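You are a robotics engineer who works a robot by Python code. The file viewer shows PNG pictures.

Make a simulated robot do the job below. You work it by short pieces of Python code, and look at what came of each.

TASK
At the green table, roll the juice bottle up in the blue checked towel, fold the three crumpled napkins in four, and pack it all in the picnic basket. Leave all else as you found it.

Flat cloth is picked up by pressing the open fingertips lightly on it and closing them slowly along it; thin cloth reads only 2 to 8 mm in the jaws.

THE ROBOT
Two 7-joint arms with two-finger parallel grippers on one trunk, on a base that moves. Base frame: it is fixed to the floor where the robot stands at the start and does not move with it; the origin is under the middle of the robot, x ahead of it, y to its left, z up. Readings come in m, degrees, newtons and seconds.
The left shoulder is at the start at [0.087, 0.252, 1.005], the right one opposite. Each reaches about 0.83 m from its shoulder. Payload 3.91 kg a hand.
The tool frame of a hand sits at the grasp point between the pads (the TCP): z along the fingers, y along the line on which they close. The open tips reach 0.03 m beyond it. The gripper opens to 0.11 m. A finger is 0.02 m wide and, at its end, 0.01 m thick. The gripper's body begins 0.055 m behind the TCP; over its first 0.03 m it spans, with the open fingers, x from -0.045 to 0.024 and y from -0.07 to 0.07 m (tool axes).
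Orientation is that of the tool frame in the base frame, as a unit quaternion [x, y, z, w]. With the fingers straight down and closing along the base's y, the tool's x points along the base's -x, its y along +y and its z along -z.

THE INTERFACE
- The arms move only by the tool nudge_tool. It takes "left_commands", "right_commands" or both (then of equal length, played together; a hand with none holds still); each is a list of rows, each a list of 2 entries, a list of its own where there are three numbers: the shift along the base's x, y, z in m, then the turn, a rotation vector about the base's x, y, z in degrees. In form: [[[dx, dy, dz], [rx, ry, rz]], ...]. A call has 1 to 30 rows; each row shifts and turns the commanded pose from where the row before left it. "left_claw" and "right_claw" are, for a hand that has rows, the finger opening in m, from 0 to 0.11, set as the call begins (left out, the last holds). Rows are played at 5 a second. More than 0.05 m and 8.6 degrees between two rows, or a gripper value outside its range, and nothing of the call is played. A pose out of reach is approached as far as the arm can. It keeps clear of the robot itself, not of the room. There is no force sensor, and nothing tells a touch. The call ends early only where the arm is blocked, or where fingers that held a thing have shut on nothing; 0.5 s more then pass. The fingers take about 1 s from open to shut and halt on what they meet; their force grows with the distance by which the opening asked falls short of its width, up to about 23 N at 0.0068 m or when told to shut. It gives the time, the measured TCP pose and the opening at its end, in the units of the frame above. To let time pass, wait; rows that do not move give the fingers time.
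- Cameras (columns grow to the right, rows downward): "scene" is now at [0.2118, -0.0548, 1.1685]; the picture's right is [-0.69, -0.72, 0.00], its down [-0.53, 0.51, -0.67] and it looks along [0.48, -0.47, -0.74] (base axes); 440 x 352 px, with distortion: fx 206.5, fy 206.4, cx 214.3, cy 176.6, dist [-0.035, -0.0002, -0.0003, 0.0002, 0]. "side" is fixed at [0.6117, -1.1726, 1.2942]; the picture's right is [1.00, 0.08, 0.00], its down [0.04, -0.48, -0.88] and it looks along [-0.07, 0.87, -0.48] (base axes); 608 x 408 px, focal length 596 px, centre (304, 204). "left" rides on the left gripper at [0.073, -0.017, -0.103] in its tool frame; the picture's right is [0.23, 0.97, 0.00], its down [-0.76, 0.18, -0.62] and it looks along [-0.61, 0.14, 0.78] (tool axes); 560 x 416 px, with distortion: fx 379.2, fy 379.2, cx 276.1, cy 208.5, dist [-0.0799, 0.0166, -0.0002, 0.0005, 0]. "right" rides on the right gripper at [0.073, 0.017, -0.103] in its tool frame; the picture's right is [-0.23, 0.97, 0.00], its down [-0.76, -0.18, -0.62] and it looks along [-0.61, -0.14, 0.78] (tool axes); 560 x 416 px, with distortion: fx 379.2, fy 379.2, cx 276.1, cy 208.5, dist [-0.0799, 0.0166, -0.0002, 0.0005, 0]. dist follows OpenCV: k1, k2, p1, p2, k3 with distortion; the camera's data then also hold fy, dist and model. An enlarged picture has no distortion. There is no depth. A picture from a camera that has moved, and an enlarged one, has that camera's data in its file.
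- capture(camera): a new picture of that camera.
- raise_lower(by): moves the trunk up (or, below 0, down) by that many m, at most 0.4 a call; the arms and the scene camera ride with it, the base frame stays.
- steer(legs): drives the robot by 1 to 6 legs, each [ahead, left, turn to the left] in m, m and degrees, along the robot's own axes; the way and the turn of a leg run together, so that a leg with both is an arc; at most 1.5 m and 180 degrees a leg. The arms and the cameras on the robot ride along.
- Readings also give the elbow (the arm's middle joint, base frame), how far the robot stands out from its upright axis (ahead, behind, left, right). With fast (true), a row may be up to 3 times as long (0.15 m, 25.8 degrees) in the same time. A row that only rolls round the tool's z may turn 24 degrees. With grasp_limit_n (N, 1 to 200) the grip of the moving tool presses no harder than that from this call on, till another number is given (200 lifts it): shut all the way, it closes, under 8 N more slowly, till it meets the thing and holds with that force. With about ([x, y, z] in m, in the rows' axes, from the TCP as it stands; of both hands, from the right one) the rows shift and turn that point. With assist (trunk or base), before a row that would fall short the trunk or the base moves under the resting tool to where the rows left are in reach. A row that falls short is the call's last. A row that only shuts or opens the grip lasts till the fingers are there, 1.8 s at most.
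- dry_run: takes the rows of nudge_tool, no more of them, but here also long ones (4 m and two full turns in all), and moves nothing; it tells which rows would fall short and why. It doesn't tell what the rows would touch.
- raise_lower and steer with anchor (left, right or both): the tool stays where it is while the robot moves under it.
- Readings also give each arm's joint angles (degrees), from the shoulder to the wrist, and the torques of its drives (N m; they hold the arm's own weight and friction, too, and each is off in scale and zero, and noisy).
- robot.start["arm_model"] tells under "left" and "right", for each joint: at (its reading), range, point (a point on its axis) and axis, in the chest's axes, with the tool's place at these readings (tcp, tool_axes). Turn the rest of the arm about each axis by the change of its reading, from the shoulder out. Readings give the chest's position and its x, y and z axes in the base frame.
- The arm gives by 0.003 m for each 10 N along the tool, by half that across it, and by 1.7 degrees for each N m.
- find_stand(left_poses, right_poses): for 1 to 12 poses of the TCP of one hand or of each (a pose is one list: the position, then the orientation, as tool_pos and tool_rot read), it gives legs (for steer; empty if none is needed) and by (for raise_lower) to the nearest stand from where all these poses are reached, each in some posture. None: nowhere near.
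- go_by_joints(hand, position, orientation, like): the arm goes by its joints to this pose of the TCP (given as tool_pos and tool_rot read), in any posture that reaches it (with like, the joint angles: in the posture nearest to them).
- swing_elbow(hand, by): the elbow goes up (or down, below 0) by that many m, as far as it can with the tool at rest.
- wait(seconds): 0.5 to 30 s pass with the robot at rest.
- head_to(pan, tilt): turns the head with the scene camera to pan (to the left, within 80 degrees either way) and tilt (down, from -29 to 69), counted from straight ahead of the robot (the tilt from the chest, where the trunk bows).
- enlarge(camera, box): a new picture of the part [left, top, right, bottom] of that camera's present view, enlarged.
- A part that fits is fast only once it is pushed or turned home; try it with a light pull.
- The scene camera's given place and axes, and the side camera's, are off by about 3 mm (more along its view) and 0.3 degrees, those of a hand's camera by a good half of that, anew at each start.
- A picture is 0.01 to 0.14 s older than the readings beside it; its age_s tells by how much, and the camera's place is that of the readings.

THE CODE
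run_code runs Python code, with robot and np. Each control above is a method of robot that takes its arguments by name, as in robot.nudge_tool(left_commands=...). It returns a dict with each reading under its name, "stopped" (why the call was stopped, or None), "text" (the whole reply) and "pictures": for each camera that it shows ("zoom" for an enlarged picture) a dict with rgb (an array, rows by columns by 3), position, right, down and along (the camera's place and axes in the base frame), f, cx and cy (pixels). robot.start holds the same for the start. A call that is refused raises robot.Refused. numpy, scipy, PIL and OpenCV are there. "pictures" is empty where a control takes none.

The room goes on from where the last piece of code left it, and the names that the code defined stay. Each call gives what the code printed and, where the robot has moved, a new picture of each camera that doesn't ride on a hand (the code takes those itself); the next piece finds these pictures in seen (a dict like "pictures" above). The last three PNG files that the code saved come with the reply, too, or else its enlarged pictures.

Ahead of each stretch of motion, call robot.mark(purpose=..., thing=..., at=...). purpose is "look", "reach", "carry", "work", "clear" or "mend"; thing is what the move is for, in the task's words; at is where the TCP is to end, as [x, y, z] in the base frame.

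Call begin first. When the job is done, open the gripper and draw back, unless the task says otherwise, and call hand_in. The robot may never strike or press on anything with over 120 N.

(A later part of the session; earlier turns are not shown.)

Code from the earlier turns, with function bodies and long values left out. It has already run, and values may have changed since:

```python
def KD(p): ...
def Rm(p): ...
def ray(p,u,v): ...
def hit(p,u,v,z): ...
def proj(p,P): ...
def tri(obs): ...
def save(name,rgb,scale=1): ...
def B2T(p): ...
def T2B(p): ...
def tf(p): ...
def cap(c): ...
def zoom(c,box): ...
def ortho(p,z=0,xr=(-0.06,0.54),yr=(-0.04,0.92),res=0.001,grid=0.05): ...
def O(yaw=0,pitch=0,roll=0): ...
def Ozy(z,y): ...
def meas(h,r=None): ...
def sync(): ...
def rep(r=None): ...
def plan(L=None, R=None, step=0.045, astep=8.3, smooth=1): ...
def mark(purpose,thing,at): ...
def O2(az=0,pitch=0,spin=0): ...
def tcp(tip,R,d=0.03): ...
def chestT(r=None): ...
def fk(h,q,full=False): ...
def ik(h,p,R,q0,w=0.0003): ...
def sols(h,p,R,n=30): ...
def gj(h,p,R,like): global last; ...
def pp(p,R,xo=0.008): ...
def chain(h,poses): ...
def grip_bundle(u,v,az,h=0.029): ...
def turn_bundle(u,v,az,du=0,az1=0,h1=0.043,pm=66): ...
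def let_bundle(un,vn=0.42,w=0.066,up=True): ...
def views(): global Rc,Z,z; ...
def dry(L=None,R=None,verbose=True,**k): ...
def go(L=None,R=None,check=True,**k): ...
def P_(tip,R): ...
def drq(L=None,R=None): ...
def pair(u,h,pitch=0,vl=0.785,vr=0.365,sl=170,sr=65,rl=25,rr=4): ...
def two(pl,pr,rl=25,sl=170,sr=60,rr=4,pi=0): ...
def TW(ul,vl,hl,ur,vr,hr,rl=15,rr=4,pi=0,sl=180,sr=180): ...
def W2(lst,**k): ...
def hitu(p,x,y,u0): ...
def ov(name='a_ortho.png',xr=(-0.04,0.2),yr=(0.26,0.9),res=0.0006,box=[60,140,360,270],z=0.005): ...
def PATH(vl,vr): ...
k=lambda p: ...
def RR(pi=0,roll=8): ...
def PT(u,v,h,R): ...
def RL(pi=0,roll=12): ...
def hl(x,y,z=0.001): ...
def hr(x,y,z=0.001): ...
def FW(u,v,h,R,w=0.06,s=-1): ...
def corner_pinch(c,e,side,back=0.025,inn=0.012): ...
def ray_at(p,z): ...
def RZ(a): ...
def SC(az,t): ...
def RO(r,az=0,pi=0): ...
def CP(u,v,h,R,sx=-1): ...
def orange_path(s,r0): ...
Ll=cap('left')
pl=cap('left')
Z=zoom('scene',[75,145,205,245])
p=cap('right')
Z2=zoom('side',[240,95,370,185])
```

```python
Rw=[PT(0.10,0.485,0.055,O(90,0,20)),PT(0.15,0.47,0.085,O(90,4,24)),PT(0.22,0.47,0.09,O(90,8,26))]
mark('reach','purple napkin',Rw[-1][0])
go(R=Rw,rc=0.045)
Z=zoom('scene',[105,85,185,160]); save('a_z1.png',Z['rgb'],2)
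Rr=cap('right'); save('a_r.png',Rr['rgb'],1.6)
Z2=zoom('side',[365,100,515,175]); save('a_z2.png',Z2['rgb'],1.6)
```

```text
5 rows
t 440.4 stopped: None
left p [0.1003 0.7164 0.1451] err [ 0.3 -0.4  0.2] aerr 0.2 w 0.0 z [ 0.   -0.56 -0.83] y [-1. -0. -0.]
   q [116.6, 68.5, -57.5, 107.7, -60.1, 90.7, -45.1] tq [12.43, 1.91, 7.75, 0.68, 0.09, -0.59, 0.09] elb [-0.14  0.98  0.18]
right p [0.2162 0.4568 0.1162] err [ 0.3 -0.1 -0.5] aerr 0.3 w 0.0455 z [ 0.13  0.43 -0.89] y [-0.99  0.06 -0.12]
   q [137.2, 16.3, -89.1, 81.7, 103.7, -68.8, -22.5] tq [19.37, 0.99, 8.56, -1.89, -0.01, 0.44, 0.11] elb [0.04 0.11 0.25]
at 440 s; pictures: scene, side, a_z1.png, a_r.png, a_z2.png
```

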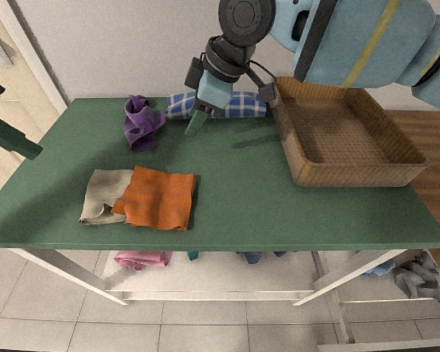

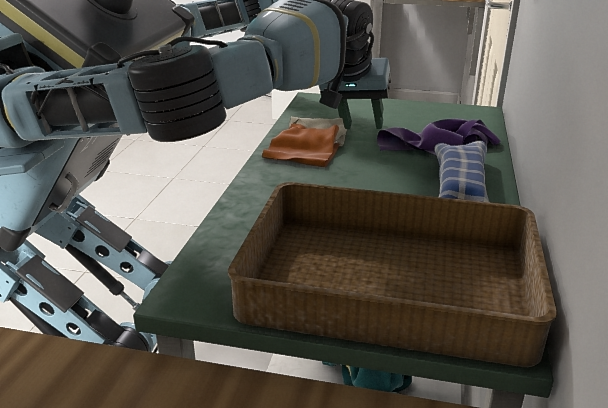

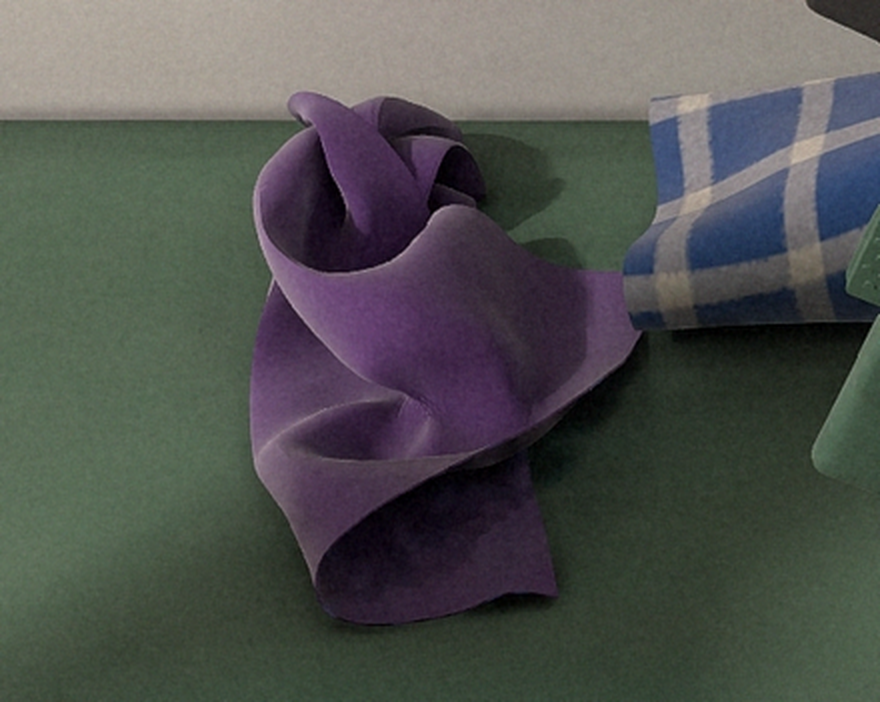

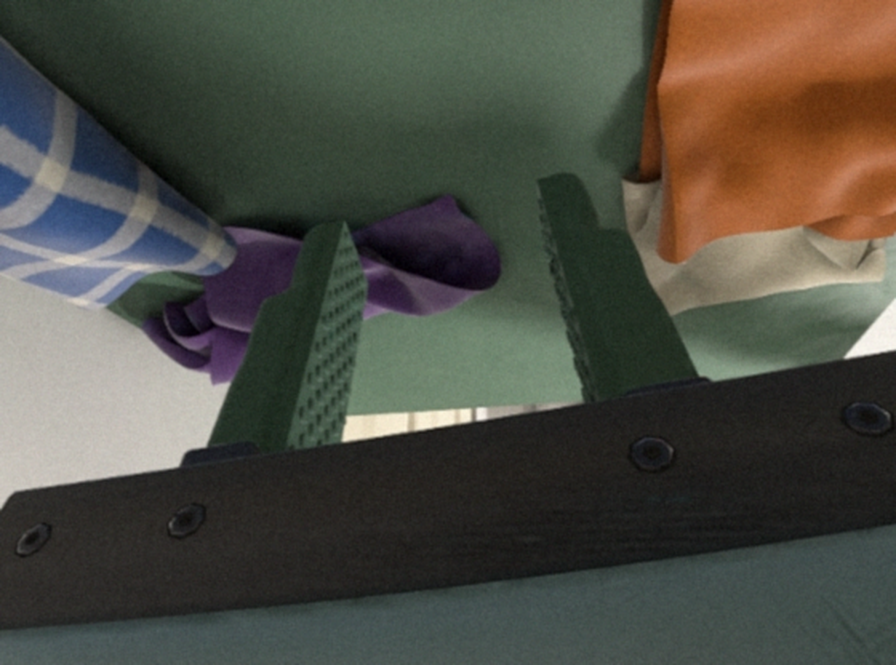

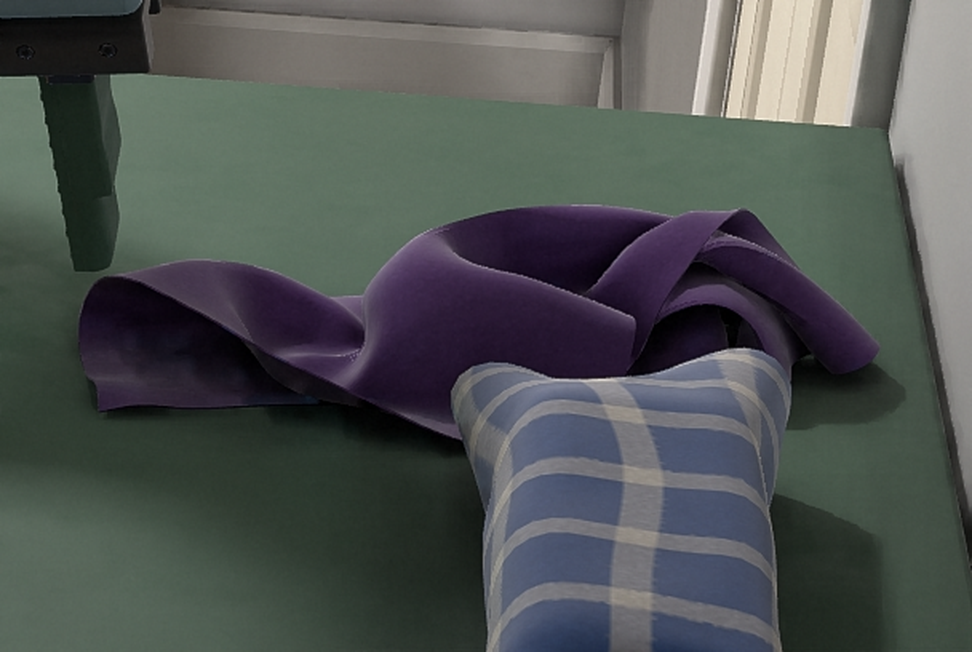

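```python
Zr=zoom('right',[200,95,340,205]); save('a_r.png',np.clip(Zr['rgb'].astype(float)*1.9,0,255),1.6)
print('A',tri([(Z,557/2,596/2),(Z2,100/1.6,410/1.6),(Rr,450/1.6,197/1.6)]), hit(Rr,450/1.6,197/1.6,0.002))
# upper edge by curve intersection scene/side
def curve3(pa,A,pb,B):
    B=np.array(B,float); t=np.linspace(0,len(B)-1,400); Bi=np.c_[np.interp(t,range(len(B)),B[:,0]),np.interp(t,range(len(B)),B[:,1])]
    out=[]
    for a in A:
        best=min((tri([(pa,*a),(pb,*b)]) for b in Bi[::2]),key=lambda r:r[1].sum())
        out.append(best[0]); print(np.round(best[0],4),best[1])
    return np.array(out)
A=np.array([(322,565),(355,520),(400,490),(470,458),(530,440),(600,385),(638,338)])/2
B=np.array([(80,330),(92,285),(125,283),(170,305),(250,352),(330,398),(400,420),(460,440)])/1.6
E=curve3(Z,A,Z2,B)
for x,y in [(557,596),(505,597),(440,614),(370,626),(325,605),(545,530),(530,460)]: print(hit(Z,x/2,y/2,0.002).round(4))
im=ortho(Z,z=0.002,xr=(0.2,0.42),yr=(0.5,0.72),res=0.0003,grid=0.02); save('a_o.png',np.clip(np.array(im).astype(float)*1.5,0,255),1)
```

```text
A (array([0.2436, 0.5665, 0.0007]), array([0.003 , 0.0026, 0.0005])) [0.2434 0.5656 0.002 ]
[0.2348 0.6211 0.0158] [0.0001 0.0001]
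[0.2401 0.6108 0.0262] [0. 0.]
[0.2456 0.5991 0.0315] [0. 0.]
[0.2488 0.5799 0.0393] [0. 0.]
[0.248  0.5631 0.0456] [0. 0.]
[0.3045 0.5598 0.0208] [0. 0.]
[0.3416 0.5567 0.0105] [0. 0.]
[0.2382 0.5639 0.002 ]
[0.2378 0.5776 0.002 ]
[0.2311 0.5934 0.002 ]
[0.2265 0.6107 0.002 ]
[0.2345 0.6245 0.002 ]
[0.2648 0.572  0.002 ]
[0.2952 0.5819 0.002 ]
at 440 s; pictures: a_r.png, a_o.png
```

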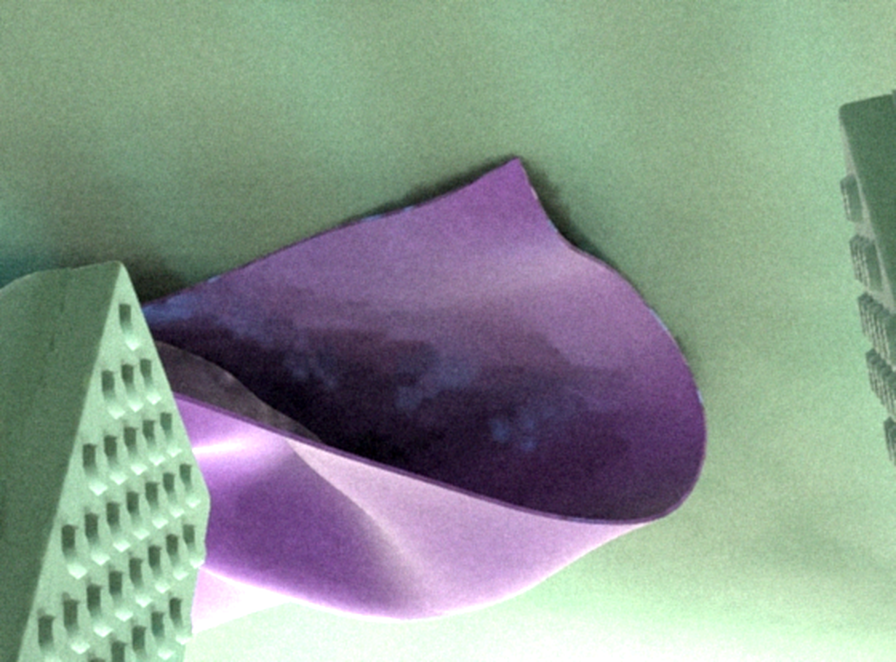

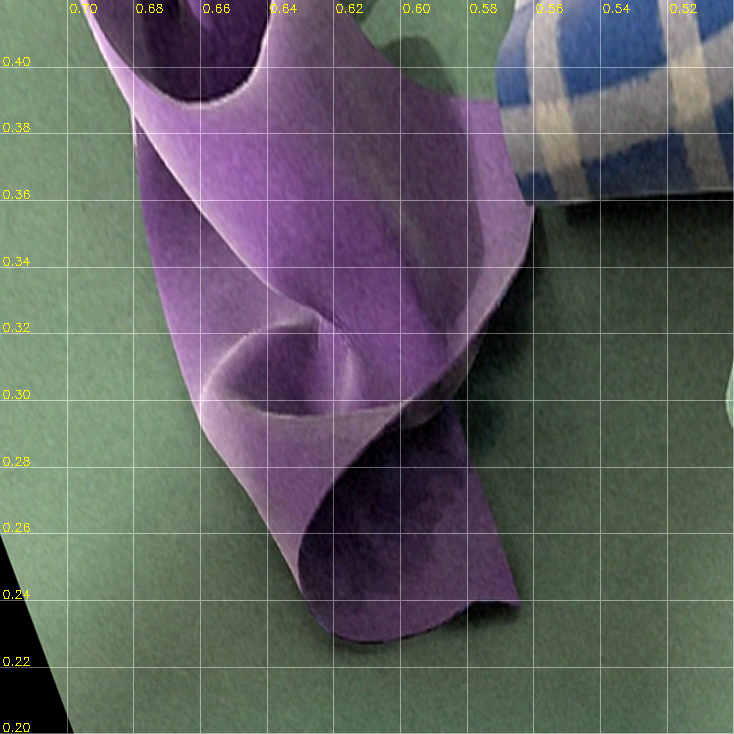

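```python
B=np.array([(706,440),(690,500),(640,522),(560,516),(450,482),(320,442),(180,397),(140,385)])/1.6
E=curve3(Z,A[:5],Zr,B)
RA=RZ(15)*O(90,6,12)
Rw=[PT(0.245,0.52,0.06,RZ(8)*O(90,7,18)),PT(0.257,0.555,0.035,RA)]
mark('reach','purple napkin',PT(0.262,0.573,0.002,RA)[0])
go(R=Rw,rc=0.038)
Rr=cap('right'); save('a_r.png',np.clip(Rr['rgb'].astype(float)*1.6,0,255),1.6)
Z2=zoom('side',[355,100,475,175]); save('a_z2.png',Z2['rgb'],1.4)
```

```text
[0.2317 0.6195 0.0185] [0. 0.]
[0.2384 0.61   0.0276] [0. 0.]
[0.2451 0.5989 0.0319] [0. 0.]
[0.2513 0.581  0.0372] [0. 0.]
[0.2386 0.5597 0.0528] [0. 0.]
right hand would fall short: row 4 (row 4: the arm would meet the robot's body; short by 0.009 m and 2.0 degrees; no clear posture reaches the last pose from here; it does with the base 0.1 m ahead and 0.0 to the left; it does with the tool turned by [2.0, -15.0, -3.0] degrees about the base axes; with assist the robot looks for a place from which the rows are in reach)
Traceback (most recent call last):
  File "code185", line 6, in <module>
    go(R=Rw,rc=0.038)
    ~~^^^^^^^^^^^^^^^
  File "code35", line 13, in go
    if check and not dry(L,R,verbose=False,step=k.get('step',0.045)): raise RuntimeError('not in reach, not moved')
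                                                                      ^^^^^^^^^^^^^^^^^^^^^^^^^^^^^^^^^^^^^^^^^^^^^
RuntimeError: not in reach, not moved
at 440 s; pictures: scene, side
```

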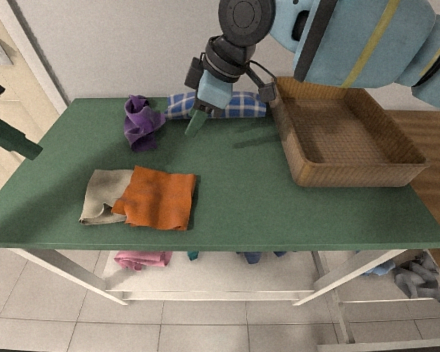

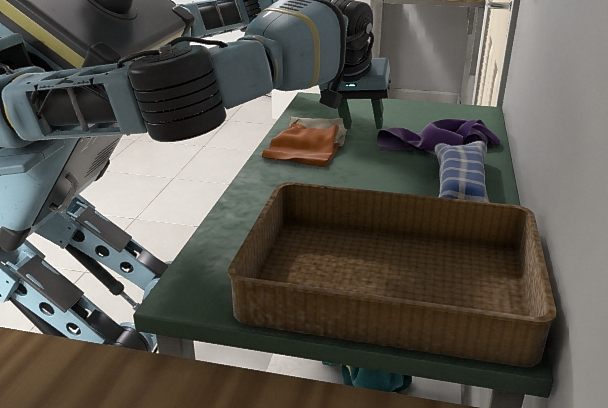

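```python
def ok(L=None,R=None):
    rows,P=plan(L,R,step=0.12,astep=22)
    r=robot.dry_run(**{h+'_commands':rows[h] for h in rows}); return 'every row is in reach' in r['text']
for az,roll in [(15,20),(15,28),(15,35),(5,25),(5,32),(0,25),(0,32),(-10,25)]:
    R=RZ(az)*O(90,0,roll)
    print('u-closing',az,roll,ok(R=[CP(0.257,0.55,0.035,R,1),CP(0.262,0.571,0.0,R,1)]))
for az,pi in [(14,20),(14,30),(14,40),(30,30),(40,30)]:
  for sp in (0,180):
    R=RZ(az)*O(sp,pi,0)
    print('v-closing',az,pi,sp,ok(R=[PT(0.235,0.575,0.04,R),PT(0.25,0.582,0.005,R)]))
```

```text
u-closing 15 20 False
u-closing 15 28 False
u-closing 15 35 False
u-closing 5 25 False
u-closing 5 32 True
u-closing 0 25 True
u-closing 0 32 True
u-closing -10 25 True
v-closing 14 20 0 False
v-closing 14 20 180 False
v-closing 14 30 0 True
v-closing 14 30 180 True
v-closing 14 40 0 True
v-closing 14 40 180 True
v-closing 30 30 0 True
v-closing 30 30 180 True
v-closing 40 30 0 True
v-closing 40 30 180 True
at 440 s; pictures: scene, side
```

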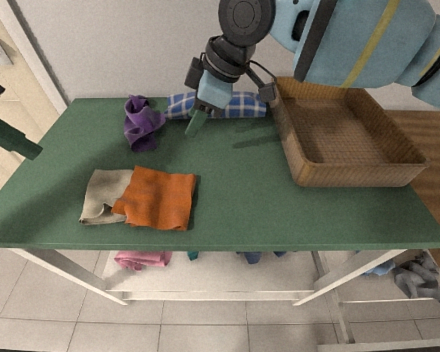

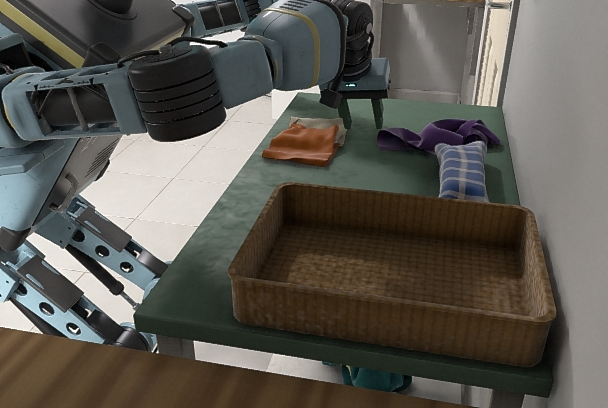

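```python
RA=O(90,0,27)
print(ok(R=[CP(0.263,0.55,0.028,RA,1),CP(0.267,0.583,0.0,RA,1)]))
mark('reach','purple napkin',CP(0.267,0.581,0.001,RA,1)[0])
go(R=[CP(0.25,0.515,0.055,O(90,3,27),1),CP(0.264,0.553,0.024,RA,1)],rc=0.037)
Rr=cap('right'); save('a_r.png',np.clip(Rr['rgb'].astype(float)*1.6,0,255),1.6)
Z2=zoom('side',[355,100,475,175]); save('a_z2.png',Z2['rgb'],1.4)
```

```text
False
4 rows
t 441.7 stopped: None
left p [0.1004 0.7162 0.1448] err [ 0.4 -0.6 -0.1] aerr 0.1 w 0.0 z [ 0.   -0.56 -0.83] y [-1. -0. -0.]
   q [116.3, 68.5, -57.7, 107.7, -60.2, 90.5, -45.3] tq [13.12, 2.59, 7.81, 0.59, 0.24, -0.58, 0.1] elb [-0.14  0.98  0.18]
right p [0.2643 0.5486 0.0536] err [ 0.3  0.3 -1.7] aerr 0.4 w 0.0366 z [-0.01  0.45 -0.89] y [-1.    0.    0.01]
   q [128.7, -8.1, -87.9, 41.1, 109.1, -73.3, -42.5] tq [21.1, 0.83, 5.67, -0.69, 0.23, 0.38, 0.07] elb [0.04 0.25 0.2 ]
at 442 s; pictures: scene, side, a_r.png, a_z2.png
```

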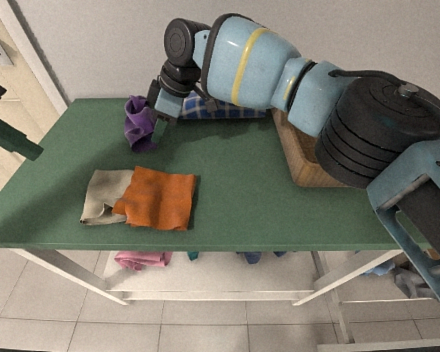

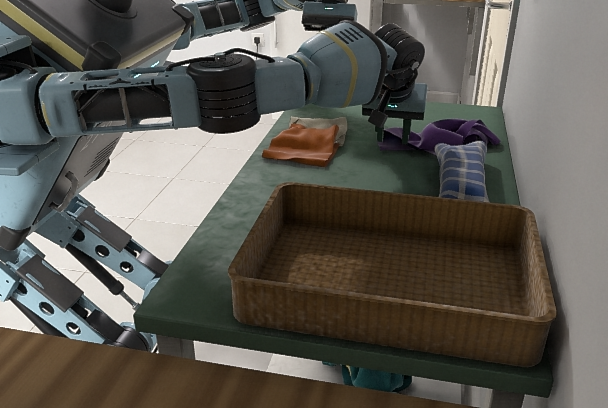

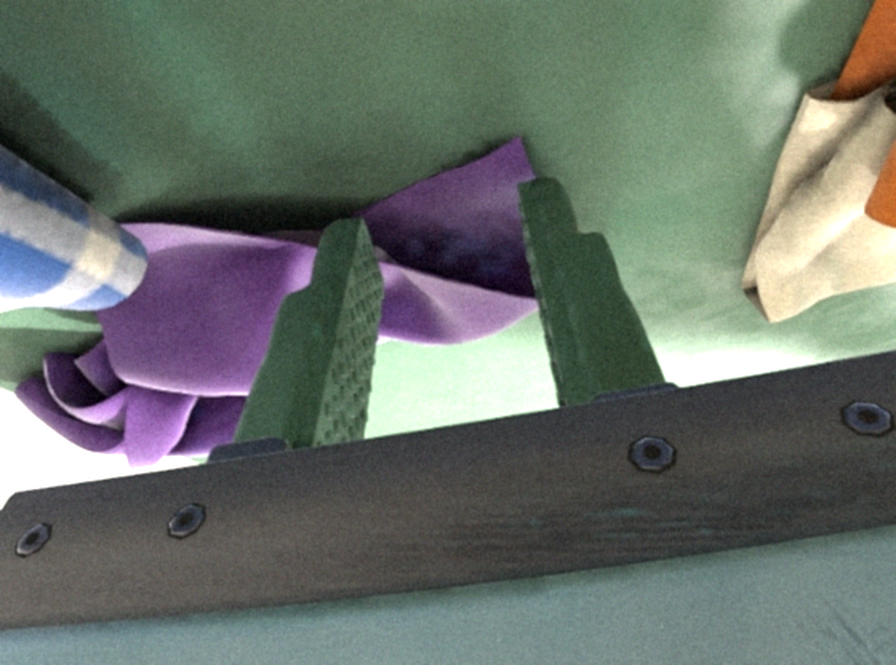

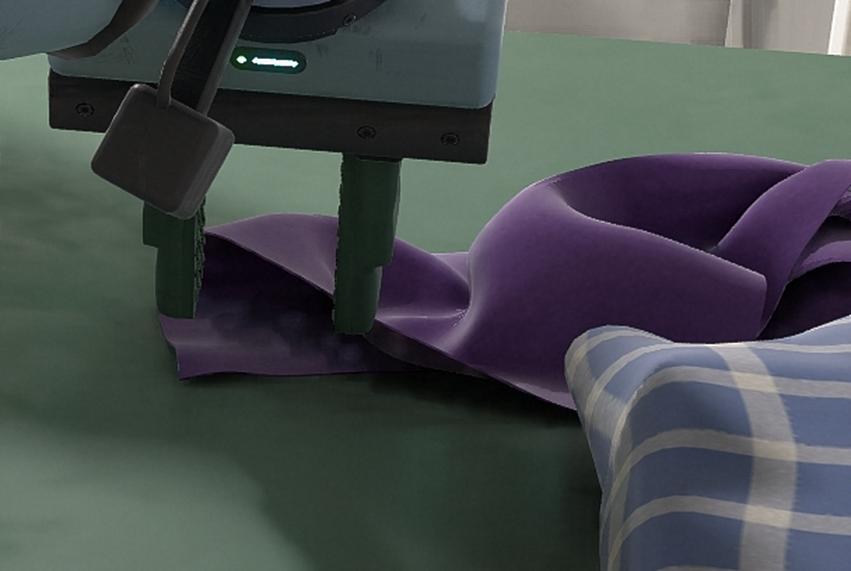

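```python
for x,y,z in [(521,137,0.004),(521,137,0.002),(535,178,0.002),(480,158,0.002),(420,182,0.002),(362,212,0.002)]: print(hit(Rr,x/1.6,y/1.6,z).round(4))
for az,roll,u,v in [(0,27,0.267,0.58),(0,32,0.267,0.58),(0,35,0.267,0.58),(-5,30,0.267,0.58),(-8,28,0.267,0.58),(0,30,0.265,0.577),(-4,30,0.265,0.577),(0,25,0.265,0.575)]:
    R=RZ(az)*O(90,0,roll); print(az,roll,u,v,ok(R=[CP(u,v,0.0,R,1)]))
```

```text
[0.2397 0.5589 0.004 ]
[0.2396 0.5612 0.002 ]
[0.2371 0.5792 0.002 ]
[0.2511 0.5657 0.002 ]
[0.2688 0.57   0.002 ]
[0.2883 0.5774 0.002 ]
0 27 0.267 0.58 False
0 32 0.267 0.58 True
0 35 0.267 0.58 True
-5 30 0.267 0.58 True
-8 28 0.267 0.58 True
0 30 0.265 0.577 True
-4 30 0.265 0.577 True
0 25 0.265 0.575 False
at 442 s; pictures: scene, side
```

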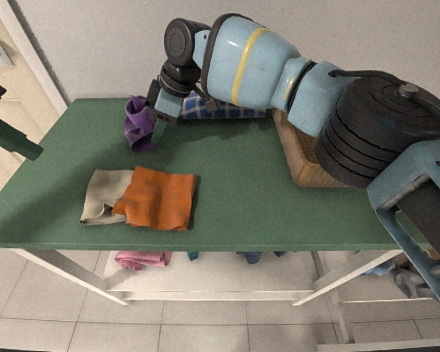

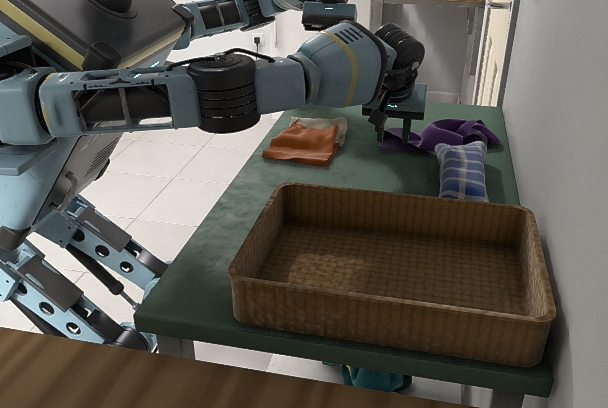

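```python
RA=O(90,0,31)
go(R=[CP(0.2635,0.572,0.011,RA,1),CP(0.2635,0.580,0.0008,RA,1)],step=0.015)
Rr=cap('right'); save('a_r0.png',np.clip(Rr['rgb'].astype(float)*1.6,0,255),1.3)
```

```text
3 rows
t 442.7 stopped: None
left p [0.1001 0.7162 0.1452] err [ 0.1 -0.6  0.3] aerr 0.2 w 0.0 z [ 0.   -0.56 -0.83] y [-1. -0. -0.]
   q [116.3, 68.5, -57.7, 107.7, -60.2, 90.5, -45.3] tq [12.57, 2.42, 7.09, 0.84, 0.22, -0.55, 0.05] elb [-0.14  0.98  0.18]
right p [0.2635 0.5731 0.032 ] err [ 0.  -0.1  0.3] aerr 0.4 w 0.0366 z [-0.    0.51 -0.86] y [-1.    0.    0.01]
   q [125.3, -11.1, -86.5, 37.6, 108.4, -69.5, -44.6] tq [19.09, 0.15, 4.63, -0.31, 0.22, 0.15, 0.13] elb [0.04 0.27 0.19]
at 443 s; pictures: scene, side, a_r0.png
```

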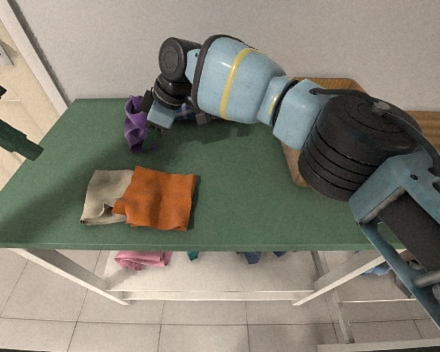

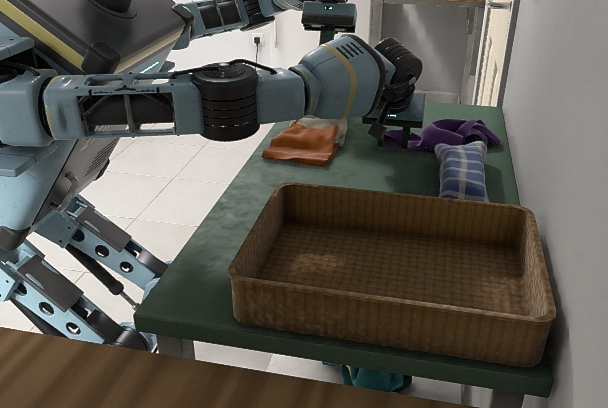

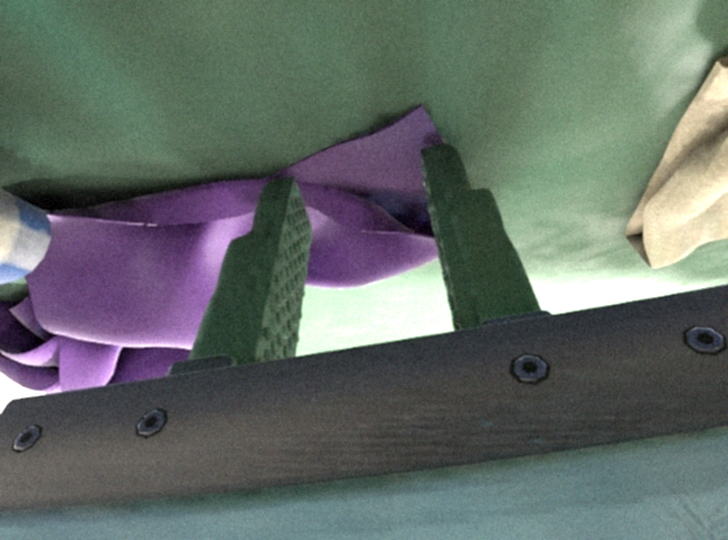

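```python
Zr=zoom('right',[150,60,370,225]); save('a_r.png',np.clip(Zr['rgb'].astype(float)*1.7,0,255),1.6)
Z2=zoom('side',[365,115,465,175]); save('a_z2.png',np.clip(Z2['rgb'].astype(float)*1.5,0,255),1.5)
Z=zoom('scene',[110,95,180,160]); save('a_z1.png',Z['rgb'],1.8)
```

```text
at 443 s; pictures: a_r.png, a_z2.png, a_z1.png
```

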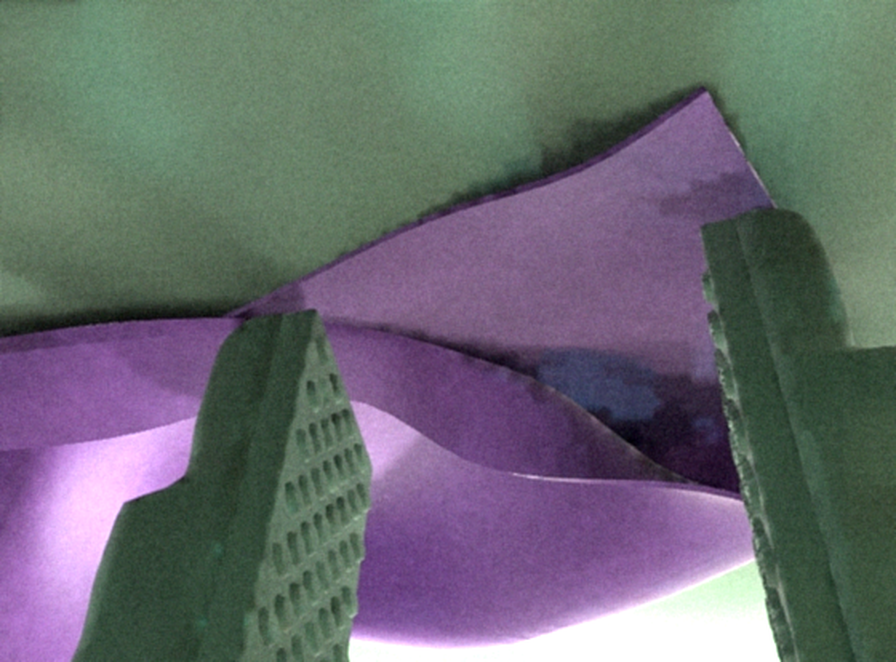

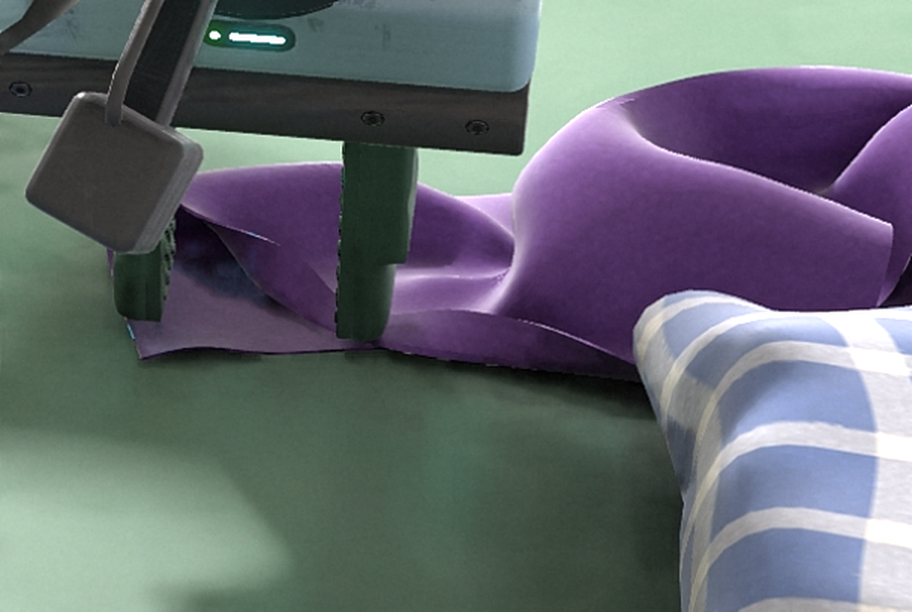

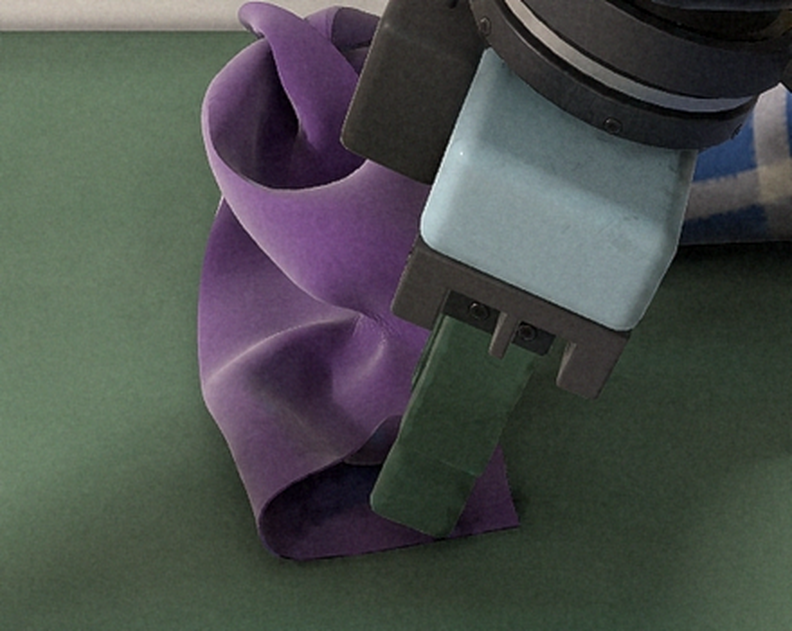

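```python
go(R=[CP(0.2625,0.578,0.0003,RA,1),CP(0.2615,0.576,0.0003,RA,1),CP(0.261,0.574,0.0003,RA,1),None,None,None],rc=0.0,grasp_limit_n=7.5)
Zr=zoom('right',[150,60,370,225]); save('a_r.png',np.clip(Zr['rgb'].astype(float)*1.7,0,255),1.4)
Z2=zoom('side',[365,115,465,175]); save('a_z2.png',np.clip(Z2['rgb'].astype(float)*1.5,0,255),1.4)
Z=zoom('scene',[110,95,180,160]); save('a_z1.png',Z['rgb'],1.6)
```

```text
6 rows
t 444.8 stopped: None
left p [0.1001 0.7166 0.1451] err [ 0.1 -0.2  0.2] aerr 0.2 w 0.0 z [ 0.   -0.56 -0.83] y [-1. -0. -0.]
   q [116.3, 68.6, -57.6, 107.7, -60.2, 90.5, -45.3] tq [12.93, 2.77, 7.87, 0.77, 0.15, -0.57, 0.09] elb [-0.14  0.98  0.18]
right p [0.2613 0.5676 0.0322] err [0.3 0.5 1. ] aerr 0.2 w 0.0064 z [ 0.    0.52 -0.86] y [-1.  0. -0.]
   q [125.1, -8.5, -86.3, 42.1, 107.6, -68.4, -42.9] tq [18.42, 0.02, 4.72, -0.21, 0.12, 0.03, 0.1] elb [0.04 0.25 0.18]
at 445 s; pictures: scene, side, a_r.png, a_z2.png, a_z1.png
```

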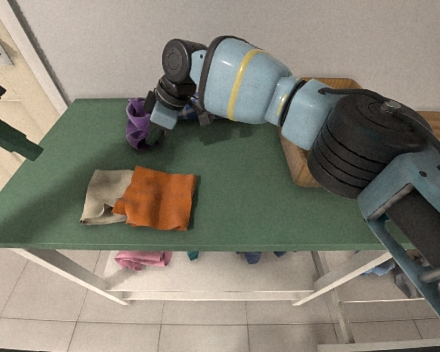

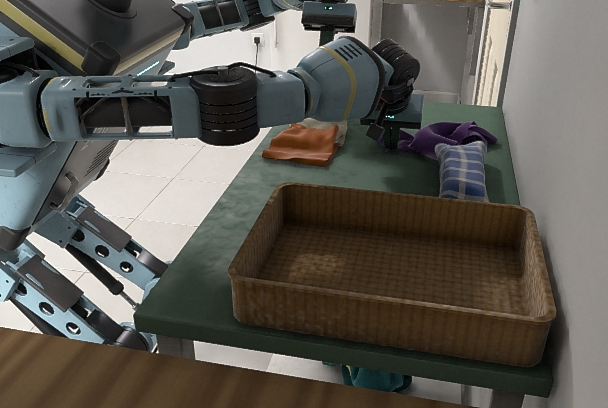

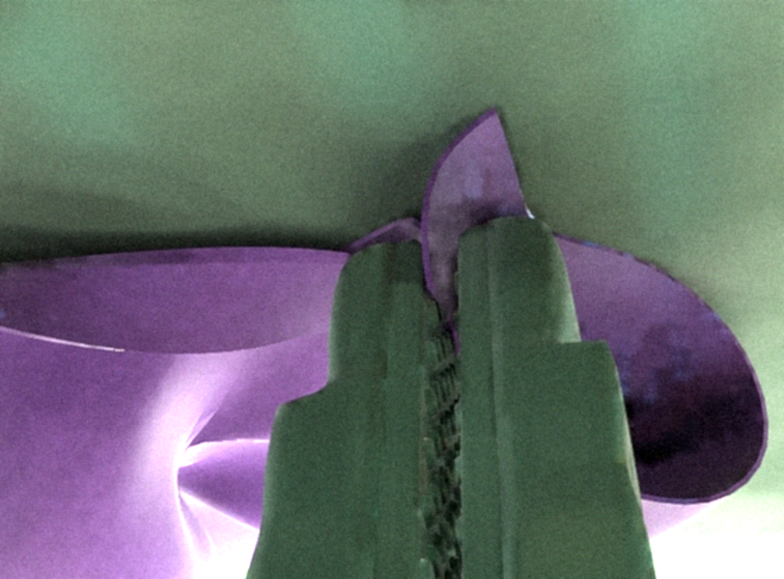

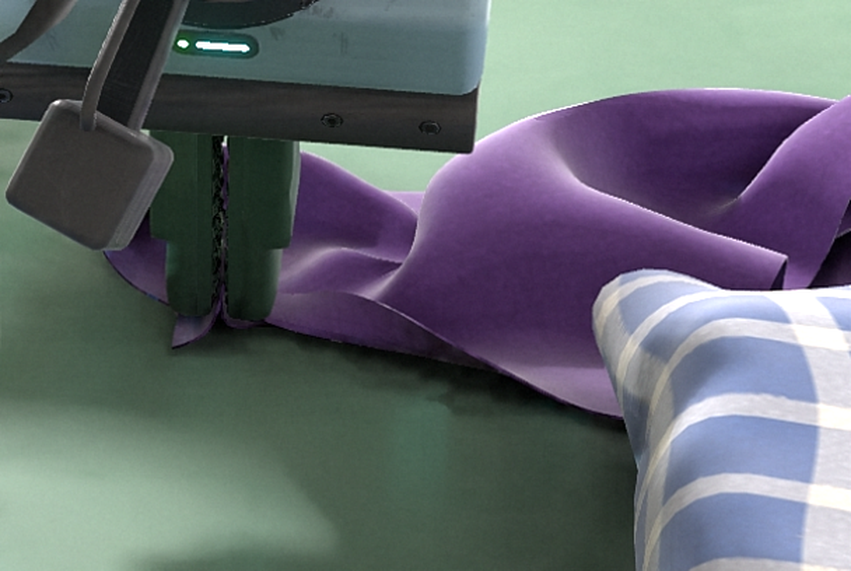

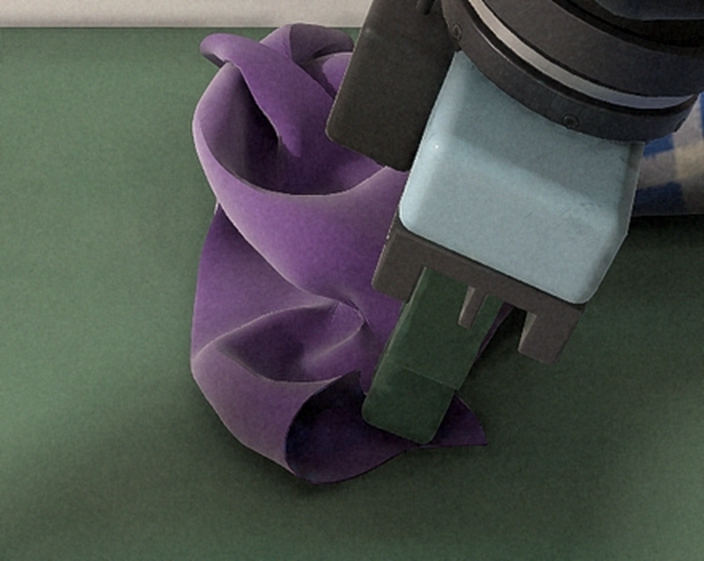

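```python
mark('work','purple napkin',PT(0.25,0.49,0.14,O(90,5,25))[0])
go(R=[None,CP(0.259,0.568,0.012,RA,1)],rc=0.0,grasp_limit_n=22,step=0.02)
go(R=[PT(0.252,0.54,0.06,O(90,2,29)),PT(0.245,0.49,0.14,O(90,5,25))],step=0.035)
Z=zoom('scene',[90,60,220,170]); save('a_z1.png',Z['rgb'],1.8)
Z2=zoom('side',[330,40,510,175]); save('a_z2.png',np.clip(Z2['rgb'].astype(float)*1.3,0,255),1.4)
Rr=cap('right'); save('a_r.png',np.clip(Rr['rgb'].astype(float)*1.6,0,255),1.3)
```

```text
2 rows
t 445.9 stopped: None
left p [0.1001 0.7167 0.145 ] err [ 0.1 -0.1  0.1] aerr 0.2 w 0.0 z [ 0.   -0.56 -0.83] y [-1. -0. -0.]
   q [116.3, 68.6, -57.6, 107.7, -60.1, 90.5, -45.3] tq [12.64, 3.35, 7.62, 0.29, 0.1, -0.52, 0.05] elb [-0.14  0.98  0.18]
right p [0.2588 0.5614 0.042 ] err [-0.2  0.3 -0.9] aerr 0.3 w 0.0021 z [ 0.    0.51 -0.86] y [-1.  0.  0.]
   q [126.0, -7.0, -86.1, 44.7, 107.3, -69.2, -41.2] tq [20.9, -0.18, 6.58, -0.36, 0.36, 0.23, 0.1] elb [0.05 0.24 0.19]
5 rows
t 447.4 stopped: None
left p [0.1003 0.7168 0.1448] err [ 0.3  0.  -0.1] aerr 0.1 w 0.0 z [ 0.   -0.56 -0.83] y [-1. -0. -0.]
   q [116.5, 68.5, -57.5, 107.7, -60.0, 90.7, -45.2] tq [13.28, 2.59, 7.82, 0.43, 0.14, -0.58, 0.17] elb [-0.14  0.98  0.18]
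right p [0.2431 0.4775 0.1669] err [ 0.7  0.2 -0.2] aerr 0.1 w 0.0021 z [ 0.09  0.42 -0.9 ] y [-1.    0.04 -0.08]
   q [140.3, 7.2, -85.9, 63.2, 109.6, -77.9, -31.2] tq [19.24, 0.72, 7.54, -2.37, 0.25, 0.31, 0.03] elb [0.04 0.16 0.27]
at 448 s; pictures: scene, side, a_z1.png, a_z2.png, a_r.png
```

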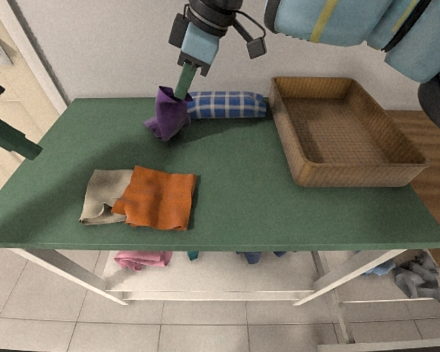

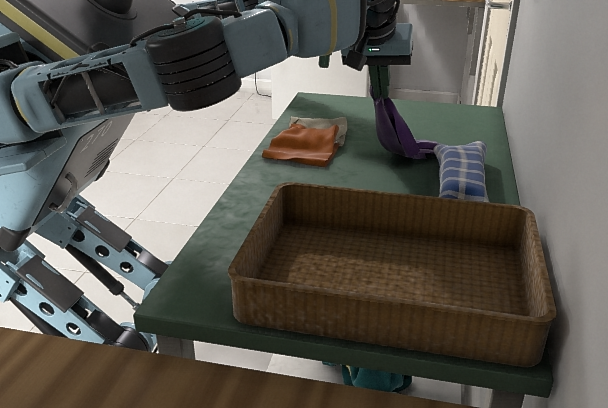

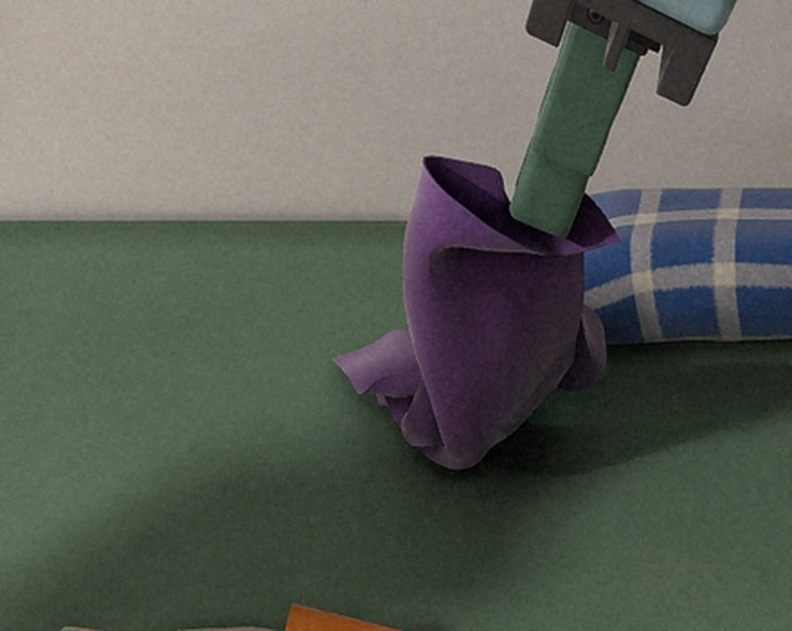

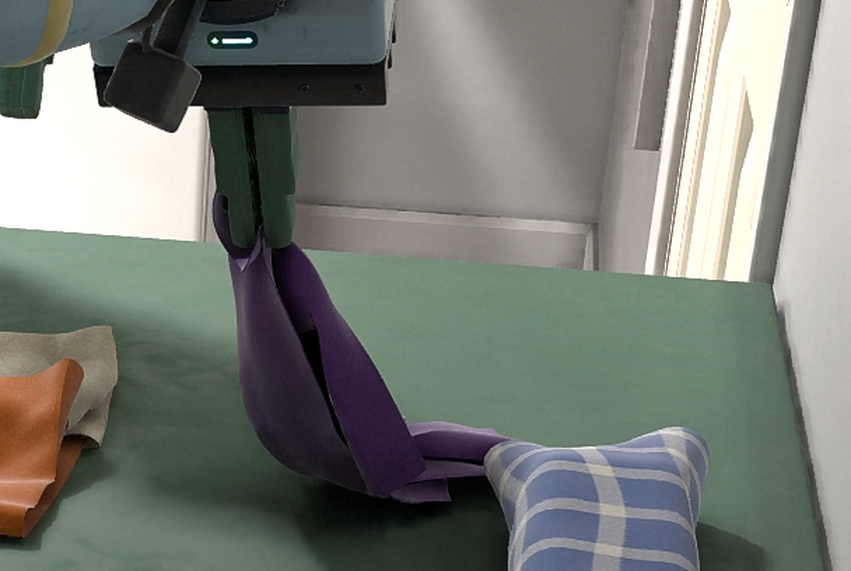

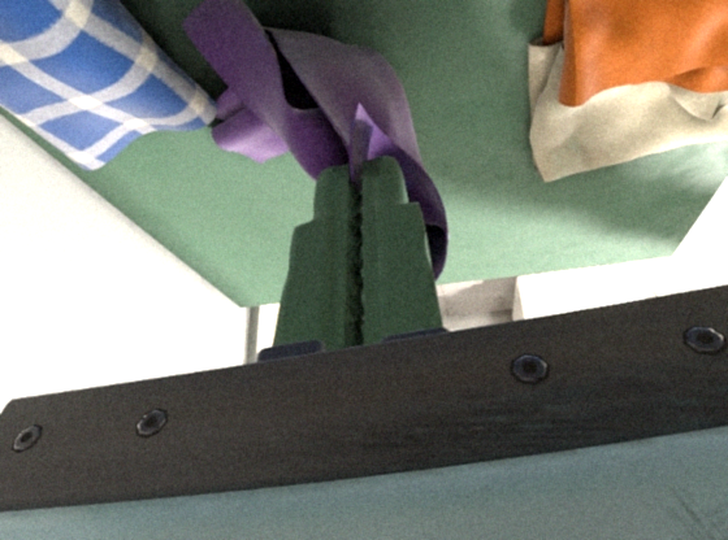

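```python
Rw=[PT(0.24,0.465,0.19,RZ(15)*O(90,3,18)),PT(0.235,0.44,0.24,RZ(45)*O(90,0,8))]
Lw=[PT(0.15,0.68,0.13,RO(-42,0)),PT(0.22,0.62,0.14,RO(-55,0))]
print(ok(Lw,Rw))
mark('reach','purple napkin',Lw[-1][0])
go(L=Lw,R=Rw,lc=0.04,step=0.035)
Z=zoom('scene',[90,10,260,170]); save('a_z1.png',Z['rgb'],1.8)
Z2=zoom('side',[320,0,490,185]); save('a_z2.png',np.clip(Z2['rgb'].astype(float)*1.3,0,255),1.4)
Ll=cap('left'); save('a_l.png',Ll['rgb'],1.6)
```

```text
False
right hand would fall short: row 6, 7 (row 6: the arm would meet the robot's body; short by 0.007 m and 4.0 degrees; the last pose is in reach with the trunk moved by 0.1 m; with assist the robot looks for a place from which the rows are in reach)
Traceback (most recent call last):
  File "code193", line 5, in <module>
    go(L=Lw,R=Rw,lc=0.04,step=0.035)
    ~~^^^^^^^^^^^^^^^^^^^^^^^^^^^^^^
  File "code35", line 13, in go
    if check and not dry(L,R,verbose=False,step=k.get('step',0.045)): raise RuntimeError('not in reach, not moved')
                                                                      ^^^^^^^^^^^^^^^^^^^^^^^^^^^^^^^^^^^^^^^^^^^^^
RuntimeError: not in reach, not moved
at 448 s; pictures: scene, side
```

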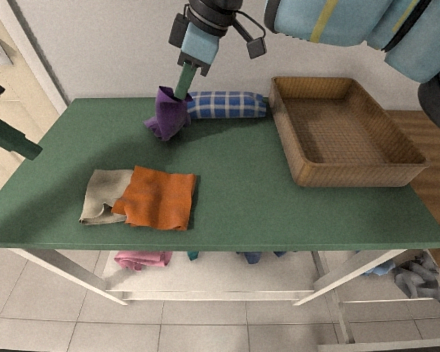

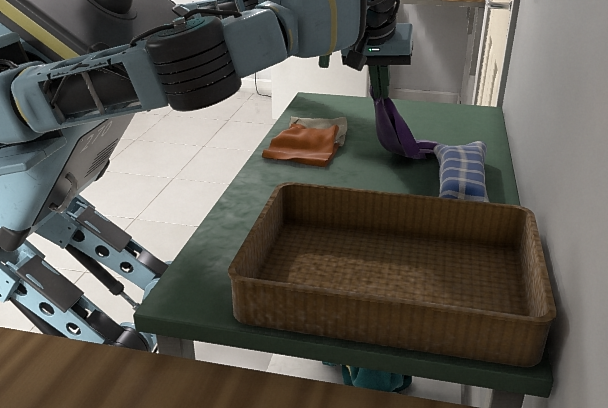

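```python
for sp,pi,ro,v,h in [(135,10,25,0.44,0.24),(135,15,20,0.43,0.24),(150,15,25,0.43,0.24),(170,15,25,0.43,0.24),(135,20,15,0.42,0.24),(135,15,25,0.42,0.30),(135,25,25,0.42,0.30)]:
    print(sp,pi,ro,v,h,ok(R=[PT(0.235,v,h,O(sp,pi,ro))]))
print(O(135,0,0).as_matrix().round(2),(RZ(45)*O(90,0,0)).as_matrix().round(2))
```

```text
135 10 25 0.44 0.24 True
135 15 20 0.43 0.24 True
150 15 25 0.43 0.24 True
170 15 25 0.43 0.24 True
135 20 15 0.42 0.24 True
135 15 25 0.42 0.3 True
135 25 25 0.42 0.3 True
[[ 0.71 -0.71  0.  ]
 [-0.71 -0.71  0.  ]
 [-0.    0.   -1.  ]] [[ 0.71 -0.71  0.  ]
 [-0.71 -0.71  0.  ]
 [-0.    0.   -1.  ]]
at 448 s; pictures: scene, side
```

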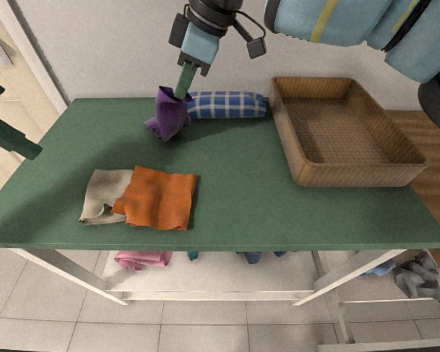

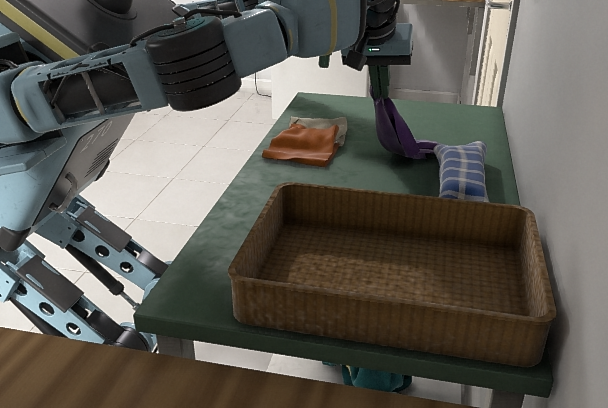

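```python
Rw=[PT(0.24,0.465,0.19,O(115,8,24)),PT(0.235,0.43,0.24,O(150,14,22))]
Lw=[PT(0.15,0.68,0.13,RO(-42,0)),PT(0.22,0.62,0.14,RO(-55,0))]
mark('reach','purple napkin',Lw[-1][0])
go(L=Lw,R=Rw,lc=0.04,step=0.035)
Z=zoom('scene',[90,10,260,170]); save('a_z1.png',Z['rgb'],1.8)
Z2=zoom('side',[320,0,490,185]); save('a_z2.png',np.clip(Z2['rgb'].astype(float)*1.3,0,255),1.4)
Ll=cap('left'); save('a_l.png',Ll['rgb'],1.6)
```

```text
9 rows
t 449.9 stopped: None
left p [0.2206 0.6437 0.1571] err [ 0.6 -0.8 -0.1] aerr 0.4 w 0.04 z [-0.   -0.82 -0.58] y [-1.  0.  0.]
   q [113.3, 48.0, -55.3, 81.4, -56.2, 83.3, -54.4] tq [17.1, 3.03, 7.93, 3.13, 0.37, -0.77, 0.18] elb [-0.04  0.91  0.15]
right p [0.2285 0.4196 0.2667] err [ 0.8  0.5 -0.3] aerr 0.5 w 0.0021 z [ 0.24  0.36 -0.9 ] y [-0.49 -0.76 -0.43]
   q [148.5, 14.3, -80.2, 70.1, 104.7, -86.0, -86.3] tq [19.07, 0.67, 7.62, -2.32, -0.08, 0.29, 0.0] elb [0.02 0.12 0.32]
at 451 s; pictures: scene, side, a_z1.png, a_z2.png, a_l.png
```

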